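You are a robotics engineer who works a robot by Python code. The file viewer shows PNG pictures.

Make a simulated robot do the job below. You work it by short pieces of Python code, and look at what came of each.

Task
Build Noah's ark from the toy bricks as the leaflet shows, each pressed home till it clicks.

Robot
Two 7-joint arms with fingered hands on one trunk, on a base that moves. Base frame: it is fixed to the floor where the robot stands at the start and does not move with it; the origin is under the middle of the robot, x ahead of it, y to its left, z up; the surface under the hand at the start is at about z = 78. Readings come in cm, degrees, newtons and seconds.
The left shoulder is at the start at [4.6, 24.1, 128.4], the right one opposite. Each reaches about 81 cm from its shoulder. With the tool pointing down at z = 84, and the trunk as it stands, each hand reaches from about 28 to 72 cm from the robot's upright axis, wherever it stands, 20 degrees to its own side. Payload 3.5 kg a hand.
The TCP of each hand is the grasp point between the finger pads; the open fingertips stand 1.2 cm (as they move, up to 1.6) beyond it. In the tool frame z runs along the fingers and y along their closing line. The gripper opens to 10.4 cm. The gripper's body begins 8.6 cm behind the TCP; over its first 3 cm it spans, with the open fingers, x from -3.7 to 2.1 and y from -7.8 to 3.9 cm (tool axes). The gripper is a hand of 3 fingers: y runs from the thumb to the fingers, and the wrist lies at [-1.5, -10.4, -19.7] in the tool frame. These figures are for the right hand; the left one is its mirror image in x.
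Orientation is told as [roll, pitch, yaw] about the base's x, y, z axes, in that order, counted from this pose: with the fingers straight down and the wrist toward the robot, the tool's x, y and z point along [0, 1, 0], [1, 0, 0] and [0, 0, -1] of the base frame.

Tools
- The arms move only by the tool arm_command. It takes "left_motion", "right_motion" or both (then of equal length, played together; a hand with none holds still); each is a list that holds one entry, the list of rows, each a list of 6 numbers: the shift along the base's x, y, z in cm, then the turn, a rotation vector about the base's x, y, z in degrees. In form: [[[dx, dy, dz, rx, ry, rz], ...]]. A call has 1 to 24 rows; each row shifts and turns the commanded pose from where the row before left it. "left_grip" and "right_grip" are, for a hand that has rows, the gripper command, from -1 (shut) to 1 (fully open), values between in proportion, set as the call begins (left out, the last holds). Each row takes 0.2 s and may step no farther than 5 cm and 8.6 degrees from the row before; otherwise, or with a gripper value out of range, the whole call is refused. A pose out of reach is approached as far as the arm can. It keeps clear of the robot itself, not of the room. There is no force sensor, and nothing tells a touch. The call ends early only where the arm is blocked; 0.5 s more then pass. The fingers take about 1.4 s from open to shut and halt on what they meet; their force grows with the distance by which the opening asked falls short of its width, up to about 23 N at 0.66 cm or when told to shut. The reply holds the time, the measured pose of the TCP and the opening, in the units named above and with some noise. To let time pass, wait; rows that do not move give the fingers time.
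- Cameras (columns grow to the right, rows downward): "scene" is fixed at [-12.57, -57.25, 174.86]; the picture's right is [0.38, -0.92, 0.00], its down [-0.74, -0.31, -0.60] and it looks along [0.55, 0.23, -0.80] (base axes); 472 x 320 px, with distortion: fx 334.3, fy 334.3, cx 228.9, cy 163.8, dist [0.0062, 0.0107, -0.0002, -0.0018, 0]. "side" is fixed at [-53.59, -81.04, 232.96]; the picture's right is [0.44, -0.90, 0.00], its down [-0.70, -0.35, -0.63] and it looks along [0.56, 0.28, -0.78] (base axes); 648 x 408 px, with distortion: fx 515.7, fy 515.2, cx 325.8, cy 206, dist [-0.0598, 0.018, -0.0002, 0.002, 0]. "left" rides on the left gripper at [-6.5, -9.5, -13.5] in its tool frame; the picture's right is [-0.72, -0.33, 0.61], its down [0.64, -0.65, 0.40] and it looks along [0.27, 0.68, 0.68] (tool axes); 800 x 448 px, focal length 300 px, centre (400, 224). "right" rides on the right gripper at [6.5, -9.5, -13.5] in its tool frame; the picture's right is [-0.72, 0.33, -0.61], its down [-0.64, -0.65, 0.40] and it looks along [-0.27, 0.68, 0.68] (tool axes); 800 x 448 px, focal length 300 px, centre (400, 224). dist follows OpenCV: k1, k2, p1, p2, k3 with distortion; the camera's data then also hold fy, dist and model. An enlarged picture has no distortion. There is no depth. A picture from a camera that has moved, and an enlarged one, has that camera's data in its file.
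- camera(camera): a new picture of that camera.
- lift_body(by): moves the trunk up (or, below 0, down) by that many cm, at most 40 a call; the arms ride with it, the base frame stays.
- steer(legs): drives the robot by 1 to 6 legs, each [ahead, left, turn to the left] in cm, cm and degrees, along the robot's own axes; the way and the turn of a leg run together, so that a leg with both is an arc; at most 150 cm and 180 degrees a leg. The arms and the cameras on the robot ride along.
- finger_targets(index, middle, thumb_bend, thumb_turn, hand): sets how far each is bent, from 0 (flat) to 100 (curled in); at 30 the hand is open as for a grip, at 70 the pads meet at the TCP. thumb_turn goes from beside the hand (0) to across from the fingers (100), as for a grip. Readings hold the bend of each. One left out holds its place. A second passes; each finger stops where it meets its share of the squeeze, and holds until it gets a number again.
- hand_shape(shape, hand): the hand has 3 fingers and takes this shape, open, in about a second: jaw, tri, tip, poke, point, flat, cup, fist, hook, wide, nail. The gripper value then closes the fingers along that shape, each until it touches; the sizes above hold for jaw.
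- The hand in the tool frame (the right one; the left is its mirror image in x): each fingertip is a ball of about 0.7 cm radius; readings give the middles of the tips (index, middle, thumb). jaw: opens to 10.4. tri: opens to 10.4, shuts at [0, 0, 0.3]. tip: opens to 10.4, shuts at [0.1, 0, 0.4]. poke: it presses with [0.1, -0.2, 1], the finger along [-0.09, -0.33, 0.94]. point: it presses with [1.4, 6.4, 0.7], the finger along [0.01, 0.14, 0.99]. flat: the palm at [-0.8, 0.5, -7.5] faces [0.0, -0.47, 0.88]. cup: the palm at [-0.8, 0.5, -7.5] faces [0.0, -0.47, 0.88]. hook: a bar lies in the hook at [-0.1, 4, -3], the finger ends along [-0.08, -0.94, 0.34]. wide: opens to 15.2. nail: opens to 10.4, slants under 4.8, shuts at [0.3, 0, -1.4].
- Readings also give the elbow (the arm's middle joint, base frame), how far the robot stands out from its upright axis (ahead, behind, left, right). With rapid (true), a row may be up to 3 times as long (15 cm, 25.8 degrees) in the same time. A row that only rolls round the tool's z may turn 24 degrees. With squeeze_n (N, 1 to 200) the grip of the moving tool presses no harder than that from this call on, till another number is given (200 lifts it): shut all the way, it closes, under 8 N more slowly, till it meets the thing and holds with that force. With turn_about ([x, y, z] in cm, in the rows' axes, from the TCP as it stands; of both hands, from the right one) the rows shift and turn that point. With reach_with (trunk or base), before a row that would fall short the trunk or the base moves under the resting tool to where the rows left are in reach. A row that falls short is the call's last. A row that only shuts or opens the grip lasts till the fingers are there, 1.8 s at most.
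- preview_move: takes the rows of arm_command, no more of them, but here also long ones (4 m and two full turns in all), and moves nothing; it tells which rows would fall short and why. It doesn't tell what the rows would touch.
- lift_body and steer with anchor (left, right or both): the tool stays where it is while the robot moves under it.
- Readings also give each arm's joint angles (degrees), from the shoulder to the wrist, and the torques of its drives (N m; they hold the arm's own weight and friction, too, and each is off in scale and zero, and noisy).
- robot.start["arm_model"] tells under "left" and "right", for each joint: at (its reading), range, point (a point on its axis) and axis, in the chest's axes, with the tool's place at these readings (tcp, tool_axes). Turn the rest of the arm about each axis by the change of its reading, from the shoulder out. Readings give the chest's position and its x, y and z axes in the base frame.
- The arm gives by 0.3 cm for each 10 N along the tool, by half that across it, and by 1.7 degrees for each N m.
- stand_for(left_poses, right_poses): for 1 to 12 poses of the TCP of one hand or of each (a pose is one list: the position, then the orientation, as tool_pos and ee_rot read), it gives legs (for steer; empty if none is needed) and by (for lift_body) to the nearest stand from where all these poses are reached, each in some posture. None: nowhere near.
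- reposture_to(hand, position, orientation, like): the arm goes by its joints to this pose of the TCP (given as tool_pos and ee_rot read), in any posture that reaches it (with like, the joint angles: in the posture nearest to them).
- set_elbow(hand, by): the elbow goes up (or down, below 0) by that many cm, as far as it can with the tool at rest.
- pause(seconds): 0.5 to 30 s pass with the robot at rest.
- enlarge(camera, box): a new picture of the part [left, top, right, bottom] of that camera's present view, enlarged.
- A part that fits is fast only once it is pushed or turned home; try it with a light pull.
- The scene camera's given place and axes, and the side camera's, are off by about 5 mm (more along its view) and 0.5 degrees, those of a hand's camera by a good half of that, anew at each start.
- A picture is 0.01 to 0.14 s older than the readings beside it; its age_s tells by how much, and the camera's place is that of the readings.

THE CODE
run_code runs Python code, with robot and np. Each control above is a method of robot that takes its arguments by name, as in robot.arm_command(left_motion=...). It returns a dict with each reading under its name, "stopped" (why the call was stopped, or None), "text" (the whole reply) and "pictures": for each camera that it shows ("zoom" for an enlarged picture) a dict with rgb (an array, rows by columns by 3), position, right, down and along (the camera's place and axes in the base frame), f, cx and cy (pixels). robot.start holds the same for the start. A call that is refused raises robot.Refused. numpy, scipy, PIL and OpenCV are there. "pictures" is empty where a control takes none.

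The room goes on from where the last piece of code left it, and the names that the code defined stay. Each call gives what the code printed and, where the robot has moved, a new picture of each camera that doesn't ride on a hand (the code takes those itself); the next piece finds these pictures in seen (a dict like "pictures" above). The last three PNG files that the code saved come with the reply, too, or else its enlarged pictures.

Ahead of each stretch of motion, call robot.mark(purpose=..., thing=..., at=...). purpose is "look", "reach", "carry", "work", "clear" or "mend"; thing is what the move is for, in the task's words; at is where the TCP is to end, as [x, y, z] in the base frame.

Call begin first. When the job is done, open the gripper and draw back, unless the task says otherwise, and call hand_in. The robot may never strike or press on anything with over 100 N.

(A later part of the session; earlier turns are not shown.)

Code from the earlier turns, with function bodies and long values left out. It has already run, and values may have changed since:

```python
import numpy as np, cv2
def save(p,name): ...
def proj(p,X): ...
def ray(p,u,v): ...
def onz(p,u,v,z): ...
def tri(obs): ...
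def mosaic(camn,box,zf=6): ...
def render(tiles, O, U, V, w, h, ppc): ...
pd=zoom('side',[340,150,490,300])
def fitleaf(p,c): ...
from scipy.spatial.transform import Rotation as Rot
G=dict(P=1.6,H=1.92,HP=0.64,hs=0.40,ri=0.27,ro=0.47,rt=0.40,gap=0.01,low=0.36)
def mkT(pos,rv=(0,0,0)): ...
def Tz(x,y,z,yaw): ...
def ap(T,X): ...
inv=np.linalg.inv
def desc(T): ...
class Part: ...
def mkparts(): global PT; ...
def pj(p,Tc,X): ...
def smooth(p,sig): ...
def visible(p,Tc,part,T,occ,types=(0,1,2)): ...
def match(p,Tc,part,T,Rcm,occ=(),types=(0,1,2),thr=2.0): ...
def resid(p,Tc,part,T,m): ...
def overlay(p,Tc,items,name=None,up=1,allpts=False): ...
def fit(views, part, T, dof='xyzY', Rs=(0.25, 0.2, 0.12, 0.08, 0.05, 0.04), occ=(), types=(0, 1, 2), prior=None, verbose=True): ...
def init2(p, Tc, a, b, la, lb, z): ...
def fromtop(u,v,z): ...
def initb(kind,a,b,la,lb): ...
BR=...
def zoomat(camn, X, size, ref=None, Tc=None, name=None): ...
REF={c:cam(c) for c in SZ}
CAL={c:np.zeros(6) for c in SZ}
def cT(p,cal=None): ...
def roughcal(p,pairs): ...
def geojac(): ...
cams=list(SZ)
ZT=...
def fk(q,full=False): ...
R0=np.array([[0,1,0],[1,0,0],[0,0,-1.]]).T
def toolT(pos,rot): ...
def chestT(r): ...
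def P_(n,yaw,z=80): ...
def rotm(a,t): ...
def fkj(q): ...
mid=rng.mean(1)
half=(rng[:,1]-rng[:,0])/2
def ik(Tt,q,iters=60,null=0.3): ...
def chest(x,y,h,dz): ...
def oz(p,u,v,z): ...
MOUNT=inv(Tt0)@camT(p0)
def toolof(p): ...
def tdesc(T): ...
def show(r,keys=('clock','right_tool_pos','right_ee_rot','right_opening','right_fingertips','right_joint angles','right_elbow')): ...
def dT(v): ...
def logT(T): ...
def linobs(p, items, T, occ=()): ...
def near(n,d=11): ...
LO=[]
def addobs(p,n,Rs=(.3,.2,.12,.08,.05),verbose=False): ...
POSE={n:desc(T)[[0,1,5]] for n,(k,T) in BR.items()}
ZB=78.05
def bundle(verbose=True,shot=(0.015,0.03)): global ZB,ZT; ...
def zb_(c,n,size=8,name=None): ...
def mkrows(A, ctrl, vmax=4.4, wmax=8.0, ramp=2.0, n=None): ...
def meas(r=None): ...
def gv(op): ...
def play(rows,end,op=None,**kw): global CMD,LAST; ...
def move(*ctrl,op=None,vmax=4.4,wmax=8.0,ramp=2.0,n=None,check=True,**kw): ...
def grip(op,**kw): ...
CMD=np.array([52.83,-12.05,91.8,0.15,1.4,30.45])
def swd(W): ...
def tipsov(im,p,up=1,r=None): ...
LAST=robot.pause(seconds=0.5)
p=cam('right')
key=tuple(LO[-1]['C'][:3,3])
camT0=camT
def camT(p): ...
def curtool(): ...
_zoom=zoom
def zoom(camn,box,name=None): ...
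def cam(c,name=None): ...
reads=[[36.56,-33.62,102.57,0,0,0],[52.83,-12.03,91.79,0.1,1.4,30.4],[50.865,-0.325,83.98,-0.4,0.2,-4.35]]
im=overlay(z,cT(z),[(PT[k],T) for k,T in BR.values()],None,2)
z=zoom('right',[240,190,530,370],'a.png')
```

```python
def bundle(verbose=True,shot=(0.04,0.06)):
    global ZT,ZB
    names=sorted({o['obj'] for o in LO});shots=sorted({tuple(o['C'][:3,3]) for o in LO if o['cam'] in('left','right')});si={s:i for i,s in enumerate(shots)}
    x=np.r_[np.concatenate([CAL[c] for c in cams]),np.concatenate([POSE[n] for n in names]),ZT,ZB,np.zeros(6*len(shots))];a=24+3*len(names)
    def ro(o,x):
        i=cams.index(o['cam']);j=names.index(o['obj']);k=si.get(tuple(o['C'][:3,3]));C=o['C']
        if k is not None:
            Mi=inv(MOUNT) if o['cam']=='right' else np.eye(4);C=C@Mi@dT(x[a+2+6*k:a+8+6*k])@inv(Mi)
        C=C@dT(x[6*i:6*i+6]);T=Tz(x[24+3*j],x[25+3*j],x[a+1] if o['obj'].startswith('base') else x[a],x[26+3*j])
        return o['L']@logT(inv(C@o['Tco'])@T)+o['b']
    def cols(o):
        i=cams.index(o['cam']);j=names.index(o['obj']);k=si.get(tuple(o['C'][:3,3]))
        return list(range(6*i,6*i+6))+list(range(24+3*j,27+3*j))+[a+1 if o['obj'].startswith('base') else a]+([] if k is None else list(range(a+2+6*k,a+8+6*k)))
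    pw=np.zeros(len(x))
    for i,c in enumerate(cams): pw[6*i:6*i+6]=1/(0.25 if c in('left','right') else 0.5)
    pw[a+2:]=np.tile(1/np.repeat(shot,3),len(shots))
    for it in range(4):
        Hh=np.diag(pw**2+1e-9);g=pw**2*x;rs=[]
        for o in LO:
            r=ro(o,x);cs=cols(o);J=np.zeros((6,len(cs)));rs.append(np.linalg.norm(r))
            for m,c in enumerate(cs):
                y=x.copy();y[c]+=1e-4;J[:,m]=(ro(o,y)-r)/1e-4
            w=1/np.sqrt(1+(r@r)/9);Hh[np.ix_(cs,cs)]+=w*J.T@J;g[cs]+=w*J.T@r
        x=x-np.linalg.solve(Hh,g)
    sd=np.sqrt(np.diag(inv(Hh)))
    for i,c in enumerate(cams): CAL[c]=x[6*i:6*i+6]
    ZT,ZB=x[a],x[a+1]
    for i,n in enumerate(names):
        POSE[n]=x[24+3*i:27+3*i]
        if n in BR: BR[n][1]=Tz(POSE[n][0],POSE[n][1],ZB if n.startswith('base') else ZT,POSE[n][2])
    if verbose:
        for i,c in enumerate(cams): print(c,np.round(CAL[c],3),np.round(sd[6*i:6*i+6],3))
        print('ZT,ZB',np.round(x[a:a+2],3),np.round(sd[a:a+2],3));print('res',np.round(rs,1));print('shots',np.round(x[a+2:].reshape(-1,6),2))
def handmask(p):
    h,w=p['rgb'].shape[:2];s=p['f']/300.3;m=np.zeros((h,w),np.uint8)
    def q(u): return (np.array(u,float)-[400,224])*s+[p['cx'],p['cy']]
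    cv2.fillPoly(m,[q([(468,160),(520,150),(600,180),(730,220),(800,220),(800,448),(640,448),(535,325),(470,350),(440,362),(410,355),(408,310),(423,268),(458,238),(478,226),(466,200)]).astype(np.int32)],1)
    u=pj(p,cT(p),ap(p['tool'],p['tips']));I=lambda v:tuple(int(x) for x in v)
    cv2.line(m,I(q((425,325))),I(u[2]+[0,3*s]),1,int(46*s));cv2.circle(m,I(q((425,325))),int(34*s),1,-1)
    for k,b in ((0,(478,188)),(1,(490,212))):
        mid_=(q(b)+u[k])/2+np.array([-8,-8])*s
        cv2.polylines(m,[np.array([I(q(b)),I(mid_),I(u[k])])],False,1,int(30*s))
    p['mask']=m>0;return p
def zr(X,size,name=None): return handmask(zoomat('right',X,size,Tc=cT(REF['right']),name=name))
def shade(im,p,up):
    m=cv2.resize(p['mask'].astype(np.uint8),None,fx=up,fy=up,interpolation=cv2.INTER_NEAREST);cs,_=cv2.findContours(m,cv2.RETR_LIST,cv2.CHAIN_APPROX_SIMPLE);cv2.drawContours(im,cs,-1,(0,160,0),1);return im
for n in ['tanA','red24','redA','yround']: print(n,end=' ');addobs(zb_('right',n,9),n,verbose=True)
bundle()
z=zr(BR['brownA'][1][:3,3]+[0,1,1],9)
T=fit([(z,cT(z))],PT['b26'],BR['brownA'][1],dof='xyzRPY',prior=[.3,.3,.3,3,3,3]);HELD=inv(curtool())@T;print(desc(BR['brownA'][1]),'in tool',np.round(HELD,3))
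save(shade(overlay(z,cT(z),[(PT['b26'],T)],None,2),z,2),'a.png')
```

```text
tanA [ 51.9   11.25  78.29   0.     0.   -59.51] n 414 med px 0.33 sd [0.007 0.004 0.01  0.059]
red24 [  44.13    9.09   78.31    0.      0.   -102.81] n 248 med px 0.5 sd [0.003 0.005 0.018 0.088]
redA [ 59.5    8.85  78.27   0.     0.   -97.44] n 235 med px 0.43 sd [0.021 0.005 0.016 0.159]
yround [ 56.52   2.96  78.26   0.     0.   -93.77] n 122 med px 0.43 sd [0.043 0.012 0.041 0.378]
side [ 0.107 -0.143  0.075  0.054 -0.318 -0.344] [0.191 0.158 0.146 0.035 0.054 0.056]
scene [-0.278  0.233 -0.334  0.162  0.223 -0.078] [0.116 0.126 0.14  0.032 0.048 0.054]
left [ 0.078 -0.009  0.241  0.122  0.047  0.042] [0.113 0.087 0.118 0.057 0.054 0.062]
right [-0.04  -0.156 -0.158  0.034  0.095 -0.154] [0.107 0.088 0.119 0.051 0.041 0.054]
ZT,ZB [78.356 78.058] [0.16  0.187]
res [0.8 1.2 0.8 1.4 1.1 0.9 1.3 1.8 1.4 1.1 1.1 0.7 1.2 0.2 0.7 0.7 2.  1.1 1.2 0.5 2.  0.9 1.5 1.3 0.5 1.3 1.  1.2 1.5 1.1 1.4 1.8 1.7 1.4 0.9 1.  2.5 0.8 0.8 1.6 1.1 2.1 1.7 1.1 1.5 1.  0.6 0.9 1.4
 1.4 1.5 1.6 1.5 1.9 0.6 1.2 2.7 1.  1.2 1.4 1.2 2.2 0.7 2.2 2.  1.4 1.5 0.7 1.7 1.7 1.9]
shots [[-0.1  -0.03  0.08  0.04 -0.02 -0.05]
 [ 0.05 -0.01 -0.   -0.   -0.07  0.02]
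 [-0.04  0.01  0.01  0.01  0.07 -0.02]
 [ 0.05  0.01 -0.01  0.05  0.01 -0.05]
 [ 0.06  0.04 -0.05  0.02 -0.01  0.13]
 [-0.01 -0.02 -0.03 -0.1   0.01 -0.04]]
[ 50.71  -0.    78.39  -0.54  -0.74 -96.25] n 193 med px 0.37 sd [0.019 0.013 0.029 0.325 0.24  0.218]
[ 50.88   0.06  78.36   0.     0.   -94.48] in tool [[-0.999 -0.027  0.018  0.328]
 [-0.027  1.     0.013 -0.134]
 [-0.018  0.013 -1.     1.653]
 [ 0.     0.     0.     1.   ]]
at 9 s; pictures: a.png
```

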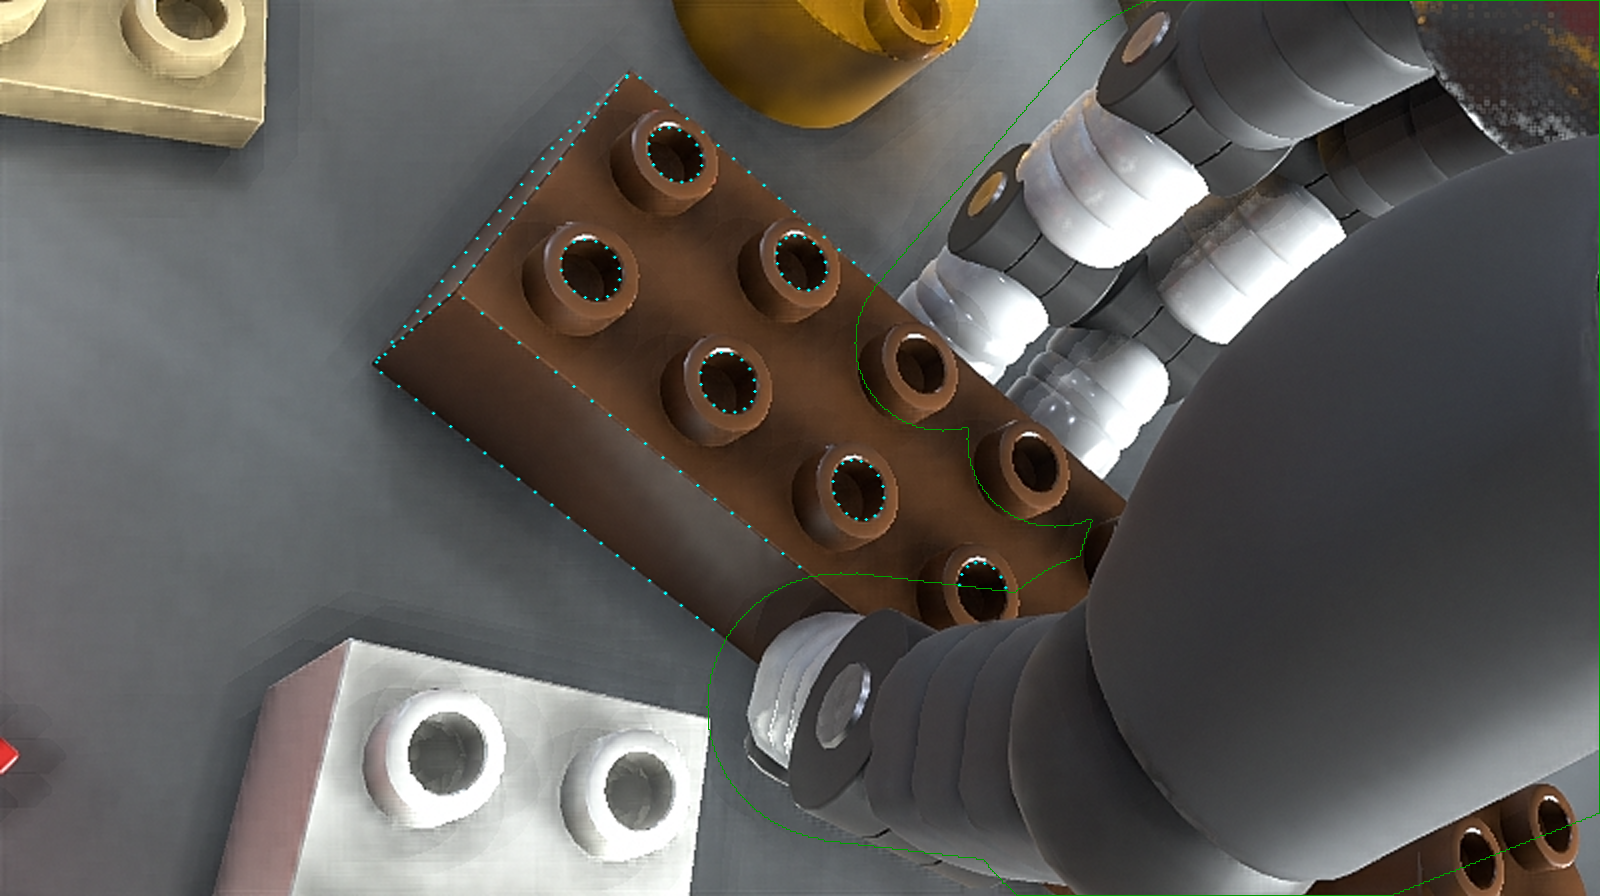

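```python
LB0=np.array([52.95,-35.8,78.2]);LB1=np.array([40.8,-76.5,78.2]);LUP=np.array([15.2,-4.3,25.4])
LP=np.array([LB0+a*(LB1-LB0)+b*LUP for a in np.linspace(0,1,43) for b in np.linspace(0,1,31)])
from scipy.spatial import cKDTree
LK=cKDTree(LP)
HP_=np.array([(x,y,z) for x in(-2.8,2.4) for y,z in((6.6,1),(7.4,-3),(7.4,-7),(-6.8,1),(-7.8,-9),(4,-11))]+[(9,-9.5,-13.5),(6.5,-12,-13.5),(5,-8,-22),(-8,-8,-22),(-1.5,-2,-20)])
def clear(W,held=None):
    out=[]
    for w in W:
        T=toolT(w[:3],w[3:]);X=ap(T,HP_)
        if held is not None: X=np.vstack([X,ap(T@held[1],held[0].V)])
        out.append(LK.query(X)[0].min())
    return np.round(out,1)
def pose6(T,near_yaw=None):
    v=np.r_[T[:3,3],Rot.from_matrix(T[:3,:3]@R0.T).as_euler('xyz',degrees=True)];return v
ARK=BR['base'][1].copy()
TGT=Tz(0,1.6,0.64,0)
def toolfor(Tl,up=0): return pose6(Tz(0,0,up,0)@ARK@Tl@inv(HELD))
hv=toolfor(TGT,1.6);print(hv)
ctrl=[[50.8,-0.4,86,0,0,-4.6],[56,-6,88,0,0,-8],[59,-20,87.5,0,0,-15],[54,-34,87.5,0,0,-20],[42,-48,87,0,0,-15],[hv[0],hv[1]+1,86.5,*hv[3:]],hv]
rows,W=mkrows(CMD,ctrl);print(len(rows));print(np.round(W[:,:3],1).tolist());print(np.round(swd(W),1));print(clear(W,(PT['b26'],HELD)))
print(robot.preview_move(right_motion=[rows[:24]])['text'])
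```

```text
[ 36.00083344 -67.70491166  81.94598507   1.02615359  -0.76330371  -9.01737837]
21
[[50.9, -0.4, 80.1], [50.9, -0.4, 81.2], [51.4, -1.1, 84.2], [53.4, -3.7, 86.7], [55.4, -7.3, 87.5], [56.8, -11.3, 87.7], [57.6, -15.5, 87.7], [57.7, -19.7, 87.6], [57.1, -23.8, 87.5], [55.9, -27.9, 87.5], [54.1, -31.7, 87.5], [52.0, -35.4, 87.4], [49.6, -38.8, 87.3], [47.2, -42.3, 87.2], [45.0, -45.9, 87.1], [42.9, -49.6, 87.0], [41.1, -53.4, 86.9], [39.4, -57.3, 86.6], [38.0, -61.2, 86.1], [36.7, -65.0, 84.9], [36.1, -67.3, 82.9], [36.0, -67.7, 81.9]]
[31.1 30.5 28.9 27.8 27.5 27.4 27.3 27.2 26.9 26.7 26.6 26.8 27.4 28.7 30.8 33.5 36.8 40.4 44.4 48.5 51.4 52.1]
[30.9 30.9 30.5 28.2 24.8 20.9 16.9 12.7  8.5  4.7  1.2  0.4  0.7  1.8  2.6  3.3  3.7  4.   3.9  3.3  2.2  1.7]
every row is in reach
right fingertips at the last pose, as now bent (base frame): [[38.1, -67.5, 81.6], [37.8, -69.1, 81.5], [34.0, -67.3, 81.6]]
at 9 s; pictures: scene, side
```

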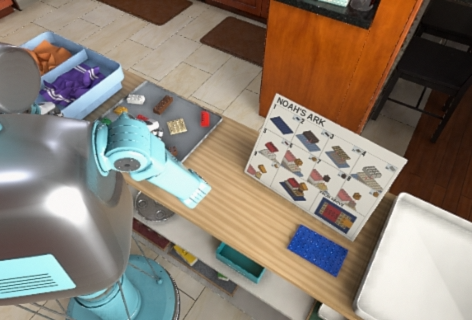

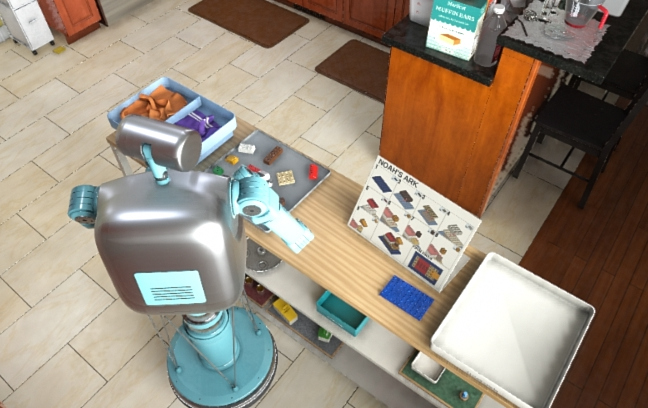

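```python
def clear(W,held=None,op=None):
    op=LAST['right_opening'] if op is None else op;k=np.interp(op,[0,10.4],[4.8,7.4])
    Hp=np.array([(x,y,z) for x in(-2.5,2.2) for y,z in((op/2+1.4,1),(k,-3),(k,-7),(-op/2-1.6,1),(-7.8,-9),(4,-11))]+[(9,-9.5,-13.5),(6.5,-12,-13.5),(5,-8,-22),(-8,-8,-22),(-1.5,-2,-20)])
    out=[]
    for w in W:
        T=toolT(w[:3],w[3:]);X=ap(T,Hp)
        if held is not None: X=np.vstack([X,ap(T@held[1],held[0].V)])
        out.append(LK.query(X)[0].min())
    return np.round(out,1)
def plan(ctrl,held=None,op=None,**kw):
    rows,W=mkrows(CMD,ctrl,**kw);s=swd(W);c=clear(W,held,op)
    print('rows',len(rows),'swd min/max',s.min().round(1),s.max().round(1),'at',np.round(W[s.argmin()],1),'leaflet',c.min(),'at',np.round(W[c.argmin()],1))
    t=robot.preview_move(right_motion=[rows if len(rows)<=24 else mkrows(CMD,ctrl,n=24)[0]])['text'].split('\n')[0];print(t)
    return s.min(),c.min(),t.startswith('every row'),W
ctrl=[[50.8,-0.4,86,0,0,-4.6],[55,-6,87.5,0,0,-8],[57,-19,87,0,0,-15],[51,-31,87,0,0,-20],[40,-44,87,0,0,-15],[hv[0]-1,hv[1]+1,86.5,*hv[3:]],hv]
s,c,ok,W=plan(ctrl,(PT['b26'],HELD));print(np.round(swd(W),1),clear(W,(PT['b26'],HELD)))
if ok and c>3.5:
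    robot.mark(purpose='carry',thing='first brown 2x6 brick',at=[float(x) for x in toolfor(TGT)[:3]])
    move(*ctrl);cam('right','r.png');z=zr(ARK[:3,3]+[1,1,1.5],13,'a.png')
```

```text
rows 20 swd min/max 23.5 52.1 at [ 49.  -32.8  87.    0.   -0.  -18.3] leaflet 4.8 at [ 36.  -67.7  81.9   1.   -0.8  -9. ]
every row is in reach
[31.1 30.5 28.8 27.4 26.9 26.4 25.9 25.1 24.3 23.7 23.5 24.1 25.7 28.3 31.6 35.3 39.4 43.7 48.2 51.4 52.1] [30.9 30.9 30.4 27.7 23.8 19.6 15.2 11.   7.4  5.5  5.6  6.7  7.7  8.4  8.7  8.8  8.6  8.1  7.1  5.6  4.8]
stopped: None | clock=13.2 tool_pos=[36.07, -67.76, 81.82] ee_rot=[0.9, -0.6, -9.1] opening=0.03 fingertips=[[0.66, 0.44, 0.46], [-1.13, 0.39, 0.21], [-0.07, 0.03, 0.11]] joint angles=[-46.2, 26.6, 88.6, 64.7, 85.7, -66.7, -55.0] elbow=[12.16, -43.01, 103.37]
   cmd [ 36.   -67.7   81.95   1.03  -0.76  -9.02] meas-cmd [ 0.07 -0.06 -0.13 -0.13  0.16 -0.08]
at 13 s; pictures: scene, side, r.png, a.png
```

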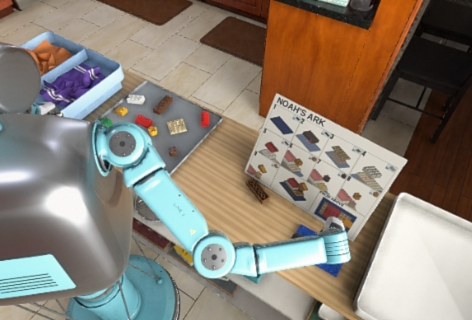

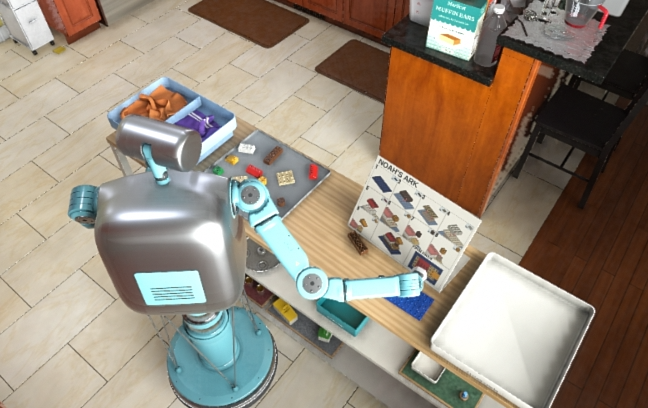

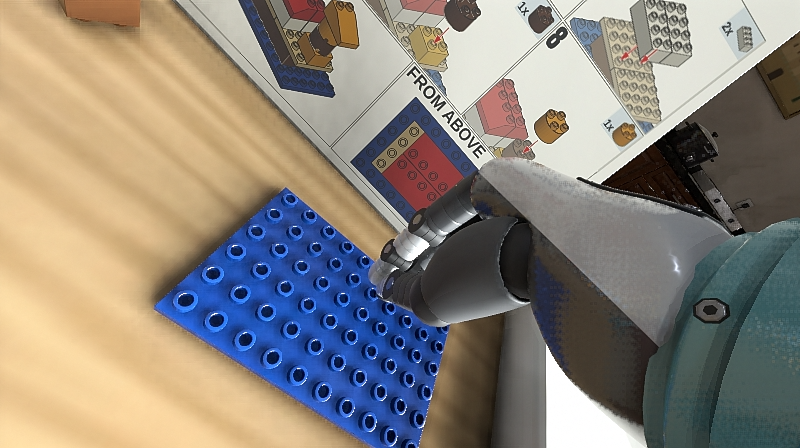

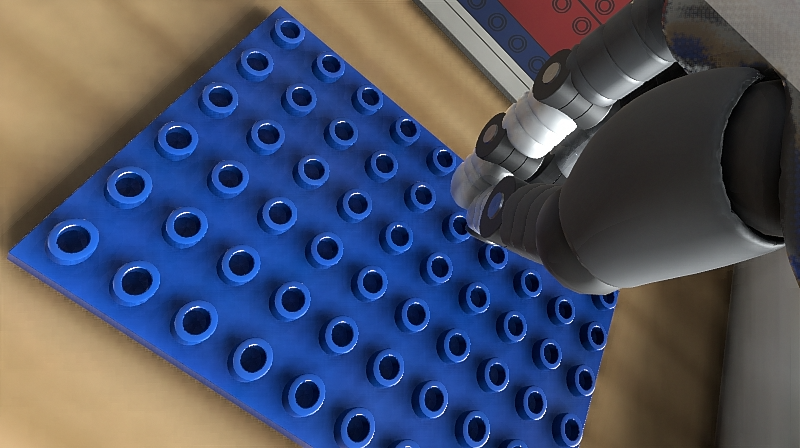

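```python
print(LAST['text'])
zs=zoom('scene',[220,163,299,216],'a.png');zsd=zoom('side',[304,208,412,276],'b.png')
a=zoom('side',[340,150,490,300]);b=zoom('scene',[80,75,230,190])
im=np.hstack([(np.asarray(a['rgb'])//2+np.asarray(pd['rgb'])//2),cv2.resize(overlay(b,cT(b),[(PT[k],T) for k,T in BR.values()],None,2),(608,411))]);save(im,'c.png')
```

```text
clock: 13.2
left_tool_pos: [35.56, 24.5, 92.19]
left_ee_rot: [0.0, 0.1, 30.4]
left_opening: 10.36
left_shape: jaw
left_bend: [30.0, 30.0, 30.0, 97.0]
left_fingertips: [[-0.58, 5.77, 0.31], [1.13, 5.9, 0.42], [0.03, -5.95, 0.2]]
left_joint angles: [21.9, -7.4, -34.9, 132.7, -20.9, -115.4, 21.4]
left_joint torques: [5.81, -3.98, -0.55, 2.83, -0.2, 0.45, -0.04]
left_elbow: [9.04, 22.93, 89.78]
right_tool_pos: [36.07, -67.76, 81.82]
right_ee_rot: [0.9, -0.6, -9.1]
right_opening: 0.03
right_shape: jaw
right_bend: [71.0, 71.0, 70.0, 100.0]
right_fingertips: [[0.66, 0.44, 0.46], [-1.13, 0.39, 0.21], [-0.07, 0.03, 0.11]]
right_joint angles: [-46.2, 26.6, 88.6, 64.7, 85.7, -66.7, -55.0]
right_joint torques: [-8.66, 6.47, 4.83, 4.03, 0.45, 0.31, 0.02]
right_elbow: [12.16, -43.01, 103.37]
right joints allow a turn about the tool's z of: [180.0, -30.0]
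trunk travel left (down, up): [-27.9, 47.5]
robot x, y, heading: [3.83, -1.51, 30.5]
stands out: [48.1, 24.0, 30.0, 77.8]
chest position: [8.53, 1.11, 118.52]
chest axes: [[0.8537, 0.5002, -0.1448], [-0.5055, 0.8628, 0.0], [0.125, 0.0732, 0.9895]]
at 13 s; pictures: a.png, b.png, c.png
```

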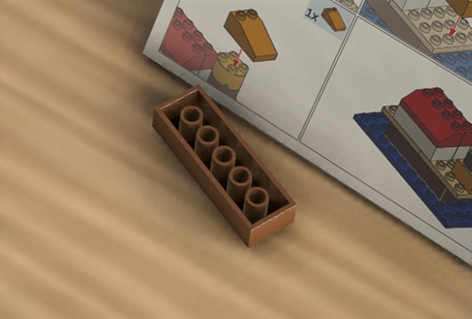

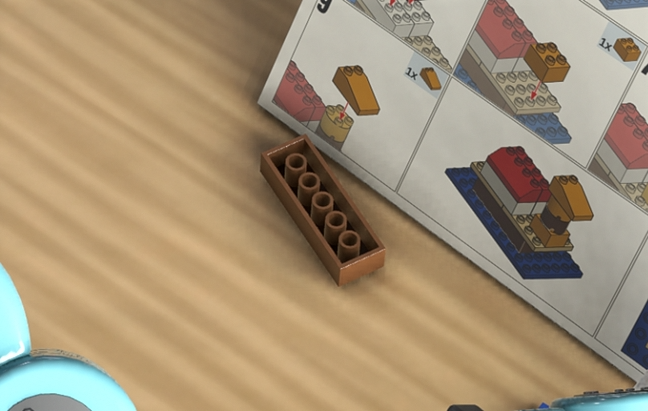

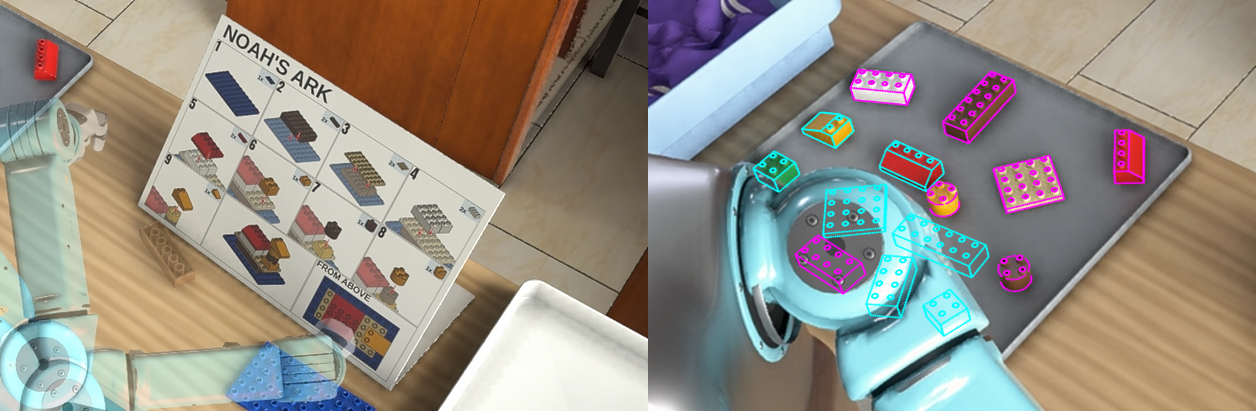

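```python
# plate from the hand camera
zA=zr(ARK[:3,3]+[0,2,1],13);Tb=fit([(zA,cT(zA))],PT['base'],BR['base'][1],dof='xyzY');addobs(zA,'base',verbose=True);bundle();print(desc(BR['base'][1]))
# fallen brick: underside up
def flipT(x,y,yaw,z=None): return Tz(x,y,(ZB if z is None else z)+G['H']+G['hs'],yaw)@mkT([0,0,0],[180,0,0])
zu=ZB+2.3
c=np.array([oz(zs,*u,zu) for u in [(154,109),(198,84),(297,204),(250,225)]]);print(np.round(c,2))
c2=np.array([oz(zsd,*u,zu) for u in [(261,155),(306,137),(385,247),(341,266)]]);print(np.round(c2,2))
d=(c[0]+c[1]-c[2]-c[3]);TF=flipT(*c.mean(0)[:2],np.degrees(np.arctan2(d[1],d[0])))
TF=fit([(zs,cT(zs)),(zsd,cT(zsd))],PT['b26'],TF,dof='xyY',types=(1,2),Rs=(.15,.1,.06,.05))
print('leaflet foot',[np.round(oz(zs,*u,ZB),1) for u in [(142,55),(300,158),(470,263)]],[np.round(oz(zsd,*u,ZB),1) for u in [(258,103),(645,395)]])
p=cam('right');print([np.round(oz(p,*u,ZB),1) for u in [(175,0),(330,165),(395,235)]])
save(overlay(zs,cT(zs),[(PT['b26'],TF)],None,3),'a.png')
z=zoom('right',[0,0,260,146]);save(overlay(z,cT(z),[(PT['b26'],TF)],None,1),'b.png')
```

```text
[  34.37  -67.03   77.96    0.      0.   -100.58] n 900 med px 0.32 sd [0.003 0.003 0.008 0.028]
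[  34.37  -67.03   77.97    0.      0.   -100.58] n 900 med px 0.32 sd [0.003 0.003 0.008 0.028]
side [ 0.09  -0.116  0.075  0.058 -0.315 -0.318] [0.162 0.154 0.144 0.034 0.047 0.039]
scene [-0.305  0.261 -0.318  0.17   0.23  -0.055] [0.096 0.121 0.136 0.03  0.04  0.036]
left [ 0.072 -0.008  0.245  0.133  0.054  0.059] [0.112 0.084 0.117 0.05  0.051 0.053]
right [-0.044 -0.161 -0.163  0.023  0.102 -0.139] [0.105 0.086 0.119 0.042 0.037 0.043]
ZT,ZB [78.357 77.984] [0.159 0.164]
res [0.7 1.3 0.8 1.3 1.1 0.9 1.3 1.9 1.4 1.1 1.2 0.8 1.2 0.5 0.6 0.7 1.9 1.  1.2 0.5 2.  1.  1.5 1.3 0.3 1.2 1.  1.2 1.5 1.1 1.4 1.8 1.7 1.4 1.  1.  2.5 0.8 0.7 1.6 1.  2.1 1.7 1.1 1.5 1.  0.6 0.9 1.3
 1.4 1.5 1.6 1.5 1.9 0.6 1.2 2.7 1.  1.2 1.4 1.3 2.2 0.7 2.2 2.  1.4 1.5 0.7 1.7 1.7 1.9 0.3]
shots [[-0.1  -0.04  0.09  0.04 -0.02 -0.05]
 [ 0.    0.01 -0.01 -0.    0.   -0.01]
 [ 0.05 -0.02  0.   -0.   -0.07  0.02]
 [-0.04  0.02  0.01  0.01  0.07 -0.02]
 [ 0.05  0.01 -0.01  0.05  0.01 -0.05]
 [ 0.06  0.04 -0.04  0.02 -0.01  0.13]
 [-0.01 -0.02 -0.03 -0.1   0.01 -0.03]]
[  34.38  -67.03   77.98    0.      0.   -100.59]
[[ 48.01 -38.42  80.28]
 [ 50.61 -40.15  80.28]
 [ 45.16 -47.95  80.28]
 [ 42.89 -45.99  80.28]]
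[[ 47.95 -38.46  80.28]
 [ 50.41 -40.33  80.28]
 [ 45.2  -47.91  80.28]
 [ 42.79 -46.14  80.28]]
[ 46.61 -43.17  80.28 180.     0.    54.65] n 425 med px 0.25 sd [0.01  0.011 0.102]
leaflet foot [array([ 52.8, -35.9,  78. ]), array([ 49.6, -46.9,  78. ]), array([ 46.6, -57.8,  78. ])] [array([ 53. , -35.9,  78. ]), array([ 44. , -65.1,  78. ])]
[array([ 49.8, -47. ,  78. ]), array([ 45.2, -61.9,  78. ]), array([ 42.8, -69.2,  78. ])]
at 13 s; pictures: a.png, b.png
```

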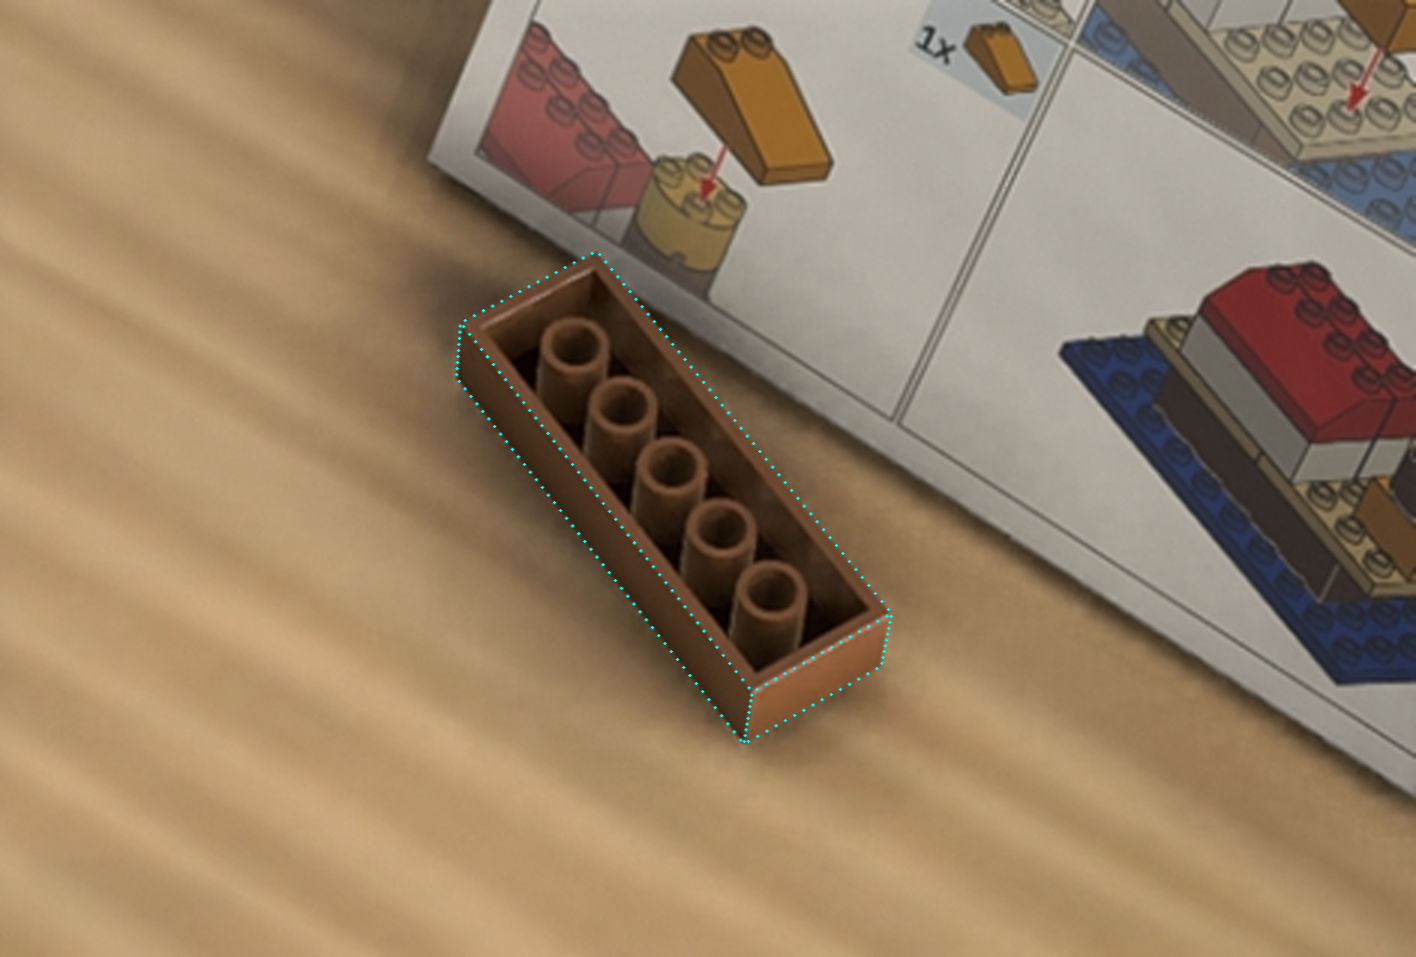

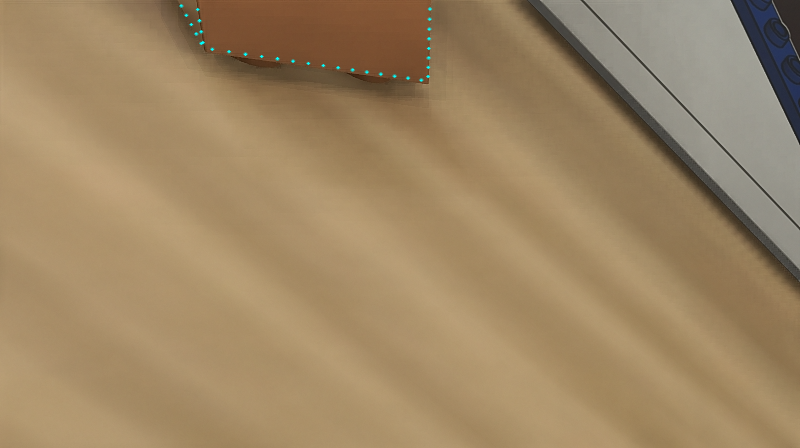

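```python
def prev(chain):
    rows=[];a=CMD
    for b in chain:
        b=np.array(b,float);dr=(Rot.from_euler('xyz',b[3:],degrees=True)*Rot.from_euler('xyz',a[3:],degrees=True).inv()).as_rotvec(degrees=True);rows.append([float(x) for x in np.r_[b[:3]-a[:3],dr]]);a=b
    return robot.preview_move(right_motion=[rows])['text'].rsplit('\n',1)[0]
def track(chain,q=None,n=12):
    q=np.array(LAST['right_joint angles']) if q is None else q;a=CMD;Cc=chestT(LAST)
    for b in chain:
        b=np.array(b,float);mm=99;ee=0
        for t in np.linspace(0,1,n)[1:]:
            w=a+(b-a)*t;q,e,el=ik(inv(Cc)@toolT(w[:3],w[3:]),q,iters=16,null=0.1);mm=min(mm,np.min(half-np.abs(q-mid)));ee=max(ee,e)
        print('  ',np.round(b,0),np.round(q).astype(int),'err',round(ee,1),'margin',int(mm),'elbow',np.round(ap(Cc,el)),'wrist',np.round(ap(toolT(b[:3],b[3:]),[-1.5,-10.4,-19.7])),'swd',swd(b).round(1));a=b
for loc,psi in [((42,-40),20),((42,-40),-10),((38,-45),-20),((40,-45),-45)]:
    ch=[[38,-58,86,0,0,10],[45,-42,84,-32,0,54.6],[46.6,-43.2,79.5,-32,0,54.6],[*loc,82,10,0,psi],[*loc,79.8,58,0,psi],[*loc,81,0,0,psi],[*loc,79.8,-50,0,psi],[*loc,79.5,40,0,psi],[*loc,79.5,0,0,psi],[35,-67,82,0,0,-100.6]]
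    print(loc,psi,prev(ch));track(ch)
```

```text
(42, -40) 20 right hand would fall short: row 7 (row 7: the arm would meet the robot's body; short by 0.1 cm and 5.0 degrees; another posture of the arm reaches the last pose; with reach_with the robot looks for a place from which the rows are in reach)
   [ 38. -58.  86.   0.   0.  10.] [-39  19  94  91  79 -85 -54] err 0.0 margin 21 elbow [ 11. -40. 100.] wrist [ 28. -61. 106.] swd [44.8]
   [ 45. -42.  84. -32.   0.  55.] [-31   2  77 123  75 -74 -91] err 0.0 margin 20 elbow [  8. -31.  95.] wrist [ 32. -45. 102.] swd [32.7]
   [ 47. -43.  80. -32.   0.  55.] [-29   4  72 114  73 -69 -98] err 0.0 margin 21 elbow [ 10. -32.  94.] wrist [ 33. -46.  97.] swd [36.5]
   [ 42. -40.  82.  10.   0.  20.] [-33   9  75 115  76 -84 -39] err 0.0 margin 26 elbow [ 10. -35.  96.] wrist [ 34. -48. 101.] swd [36.]
   [ 42. -40.  80.  58.   0.  20.] [ -30   32   61   60  111 -100  -43] err 0.0 margin 15 elbow [ 20. -41.  98.] wrist [ 38. -60.  89.] swd [53.1]
   [ 42. -40.  81.   0.   0.  20.] [-37   5  71 122  69 -74 -41] err 0.0 margin 19 elbow [  7. -34.  97.] wrist [ 33. -45. 101.] swd [33.3]
   [ 42. -40.  80. -50.   0.  20.] [-37 -22  49 135  10 -31 -50] err 0.0 margin 1 elbow [  1. -20.  97.] wrist [ 27. -30.  94.] swd [27.7]
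   [ 42. -40.  80.  40.   0.  20.] [-34  23  68  82  99 -90 -41] err 0.0 margin 7 elbow [ 15. -40.  98.] wrist [ 37. -57.  94.] swd [47.5]
   [ 42. -40.  80.   0.   0.  20.] [-35   4  70 120  67 -74 -43] err 0.0 margin 24 elbow [  8. -33.  96.] wrist [ 33. -45.  99.] swd [34.1]
   [  35.  -67.   82.    0.    0. -101.] [-13  20  93  96  -4 -88  43] err 0.0 margin 22 elbow [ 20. -35.  93.] wrist [ 35. -57. 102.] swd [43.3]
(42, -40) -10 every row is in reach
   [ 38. -58.  86.   0.   0.  10.] [-39  19  94  91  79 -85 -54] err 0.0 margin 21 elbow [ 11. -40. 100.] wrist [ 28. -61. 106.] swd [44.8]
   [ 45. -42.  84. -32.   0.  55.] [-31   2  77 123  75 -74 -91] err 0.0 margin 20 elbow [  8. -31.  95.] wrist [ 32. -45. 102.] swd [32.7]
   [ 47. -43.  80. -32.   0.  55.] [-29   4  72 114  73 -69 -98] err 0.0 margin 21 elbow [ 10. -32.  94.] wrist [ 33. -46.  97.] swd [36.5]
   [ 42. -40.  82.  10.   0. -10.] [-27  -3  78 127  56 -78 -14] err 0.0 margin 16 elbow [  8. -28.  93.] wrist [ 31. -43. 101.] swd [31.]
   [ 42. -40.  80.  58.   0. -10.] [-27   9  78  82 102 -85 -25] err 0.0 margin 19 elbow [ 12. -34.  94.] wrist [ 29. -55.  89.] swd [47.4]
   [ 42. -40.  81.   0.   0. -10.] [-33  -4  68 132  44 -70  -9] err 0.0 margin 11 elbow [  6. -29.  95.] wrist [ 31. -40. 101.] swd [28.9]
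   [ 42. -40.  80. -50.   0. -10.] [-32  -7  30 134 -39 -68   5] err 0.0 margin 4 elbow [  6. -26.  94.] wrist [ 34. -24.  94.] swd [27.9]
   [ 42. -40.  80.  40.   0. -10.] [-35   6  73 100  93 -72 -22] err 0.0 margin 5 elbow [  8. -34.  96.] wrist [ 29. -52.  94.] swd [41.9]
   [ 42. -40.  80.   0.   0. -10.] [-32  -4  67 130  43 -68 -11] err 0.0 margin 13 elbow [  6. -28.  95.] wrist [ 31. -40.  99.] swd [29.8]
   [  35.  -67.   82.    0.    0. -101.] [-15  20  91  96  -2 -88  45] err 0.0 margin 14 elbow [ 19. -35.  93.] wrist [ 35. -57. 102.] swd [43.3]
(38, -45) -20 every row is in reach
   [ 38. -58.  86.   0.   0.  10.] [-39  19  94  91  79 -85 -54] err 0.0 margin 21 elbow [ 11. -40. 100.] wrist [ 28. -61. 106.] swd [44.8]
   [ 45. -42.  84. -32.   0.  55.] [-31   2  77 123  75 -74 -91] err 0.0 margin 20 elbow [  8. -31.  95.] wrist [ 32. -45. 102.] swd [32.7]
   [ 47. -43.  80. -32.   0.  55.] [-29   4  72 114  73 -69 -98] err 0.0 margin 21 elbow [ 10. -32.  94.] wrist [ 33. -46.  97.] swd [36.5]
   [ 38. -45.  82.  10.   0. -20.] [-28  -6  86 124  58 -78 -15] err 0.0 margin 17 elbow [  7. -27.  94.] wrist [ 27. -46. 101.] swd [32.6]
   [ 38. -45.  80.  58.   0. -20.] [-29   7  87  77 103 -86 -26] err 0.0 margin 18 elbow [ 10. -33.  95.] wrist [ 22. -58.  89.] swd [49.]
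   [ 38. -45.  81.   0.   0. -20.] [-32  -8  78 129  47 -70 -11] err 0.0 margin 15 elbow [  5. -27.  95.] wrist [ 28. -43. 101.] swd [30.4]
   [ 38. -45.  80. -50.   0. -20.] [-31 -11  41 133 -35 -67   5] err 0.0 margin 6 elbow [  5. -24.  94.] wrist [ 33. -28.  94.] swd [28.5]
   [ 38. -45.  80.  40.   0. -20.] [-36   2  81  95  95 -72 -23] err 0.0 margin 7 elbow [  6. -32.  96.] wrist [ 24. -54.  94.] swd [43.4]
   [ 38. -45.  80.   0.   0. -20.] [-32  -8  76 127  46 -68 -12] err 0.0 margin 14 elbow [  5. -27.  95.] wrist [ 28. -43.  99.] swd [31.3]
   [  35.  -67.   82.    0.    0. -101.] [-14  20  92  96  -3 -88  44] err 0.0 margin 15 elbow [ 20. -35.  93.] wrist [ 35. -57. 102.] swd [43.3]
(40, -45) -45 every row is in reach
   [ 38. -58.  86.   0.   0.  10.] [-39  19  94  91  79 -85 -54] err 0.0 margin 21 elbow [ 11. -40. 100.] wrist [ 28. -61. 106.] swd [44.8]
   [ 45. -42.  84. -32.   0.  55.] [-31   2  77 123  75 -74 -91] err 0.0 margin 20 elbow [  8. -31.  95.] wrist [ 32. -45. 102.] swd [32.7]
   [ 47. -43.  80. -32.   0.  55.] [-29   4  72 114  73 -69 -98] err 0.0 margin 21 elbow [ 10. -32.  94.] wrist [ 33. -46.  97.] swd [36.5]
   [ 40. -45.  82.  10.   0. -45.] [-17 -10  85 132  33 -79   9] err 0.0 margin 12 elbow [ 10. -23.  91.] wrist [ 29. -41. 101.] swd [29.]
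   [ 40. -45.  80.  58.   0. -45.] [-20  -9  93  96  92 -69 -11] err 0.0 margin 12 elbow [  9. -25.  92.] wrist [ 20. -50.  89.] swd [43.]
   [ 40. -45.  81.   0.   0. -45.] [-27  -7  71 134  20 -76  20] err 0.0 margin 10 elbow [  8. -26.  93.] wrist [ 32. -39. 101.] swd [28.2]
   [ 40. -45.  80. -50.   0. -45.] [-14   0  40 122 -45 -94  13] err 0.0 margin 8 elbow [ 15. -25.  90.] wrist [ 43. -28.  94.] swd [33.1]
   [ 40. -45.  80.  40.   0. -45.] [-30 -10  82 110  76 -57   0] err 0.0 margin 10 elbow [  5. -26.  94.] wrist [ 23. -47.  94.] swd [37.9]
   [ 40. -45.  80.   0.   0. -45.] [-28  -7  68 132  19 -73  22] err 0.0 margin 12 elbow [  7. -27.  93.] wrist [ 32. -39.  99.] swd [29.1]
   [  35.  -67.   82.    0.    0. -101.] [-19  20  89  96   0 -88  49] err 0.0 margin 14 elbow [ 18. -36.  94.] wrist [ 35. -57. 102.] swd [43.3]
at 13 s; pictures: scene, side
```

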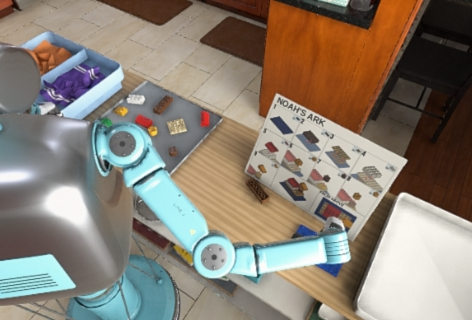

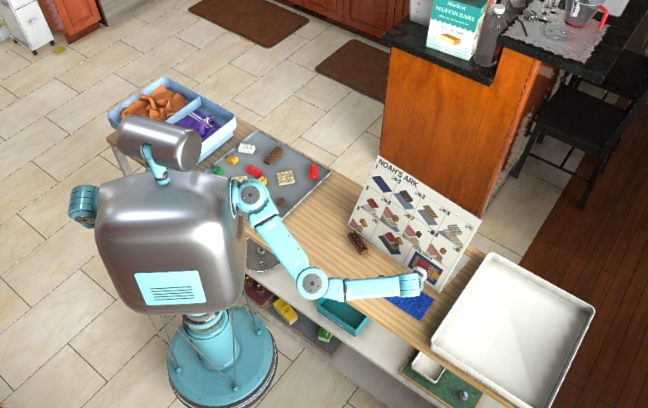

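```python
def tcpfor(c,rot,off=(-0.2,-0.05,0.35)):
    return np.r_[np.array(c)-toolT([0,0,0],rot)[:3,:3]@np.array(off),rot]
A=tcpfor([46.61,-43.17,ZB+1.35],[-32,0,54.65]);Ah=A+[0,0,3.5,0,0,0];print(A)
ctrl=[[35,-66,86,0,0,-5],[38,-52,87,-15,0,30],A+[-1,-0.5,7,0,0,0],Ah]
s,c,ok,W=plan(ctrl,op=10.4);print(clear(W,op=10.4),clear([A],op=10.4))
robot.mark(purpose='mend',thing='fallen brown 2x6 brick',at=[float(x) for x in A[:3]])
if ok and c>1.2:
    move(*ctrl,op=10.4,vmax=3.5);cam('right','r.png');z=zr([46.6,-43.2,79.5],13)
    T=fit([(z,cT(z))],PT['b26'],TF,dof='xyY',types=(1,2),Rs=(.2,.1,.06,.05));save(shade(overlay(z,cT(z),[(PT['b26'],T)],None,2),z,2),'a.png')
```

```text
[ 46.3493124  -42.92377906  79.5249558  -32.           0.          54.65      ]
rows 12 swd min/max 33.6 52.1 at [ 44.4 -44.8  85.7 -29.1   0.   50.3] leaflet 1.7 at [ 36.  -67.7  81.9   1.   -0.8  -9. ]
every row is in reach
[1.7 2.4 3.9 4.7 5.3 5.5 5.7 5.7 5.6 5.4 4.6 3.2 2.5] [0.8]
stopped: None | clock=16.0 tool_pos=[46.54, -42.88, 82.89] ee_rot=[-31.9, 0.2, 54.6] opening=10.29 fingertips=[[0.6, 5.68, 0.29], [-1.14, 5.92, 0.41], [0.02, -5.96, 0.21]] joint angles=[-40.4, 8.0, 69.2, 119.2, 78.5, -62.3, -89.1] elbow=[7.37, -35.58, 98.15]
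   cmd [ 46.35 -42.92  83.02 -32.     0.    54.65] meas-cmd [ 0.19  0.04 -0.13  0.1   0.2  -0.05]
[ 46.53 -43.14  80.28 180.     0.    54.51] n 213 med px 0.31 sd [0.006 0.006 0.106]
at 16 s; pictures: scene, side, r.png, a.png
```

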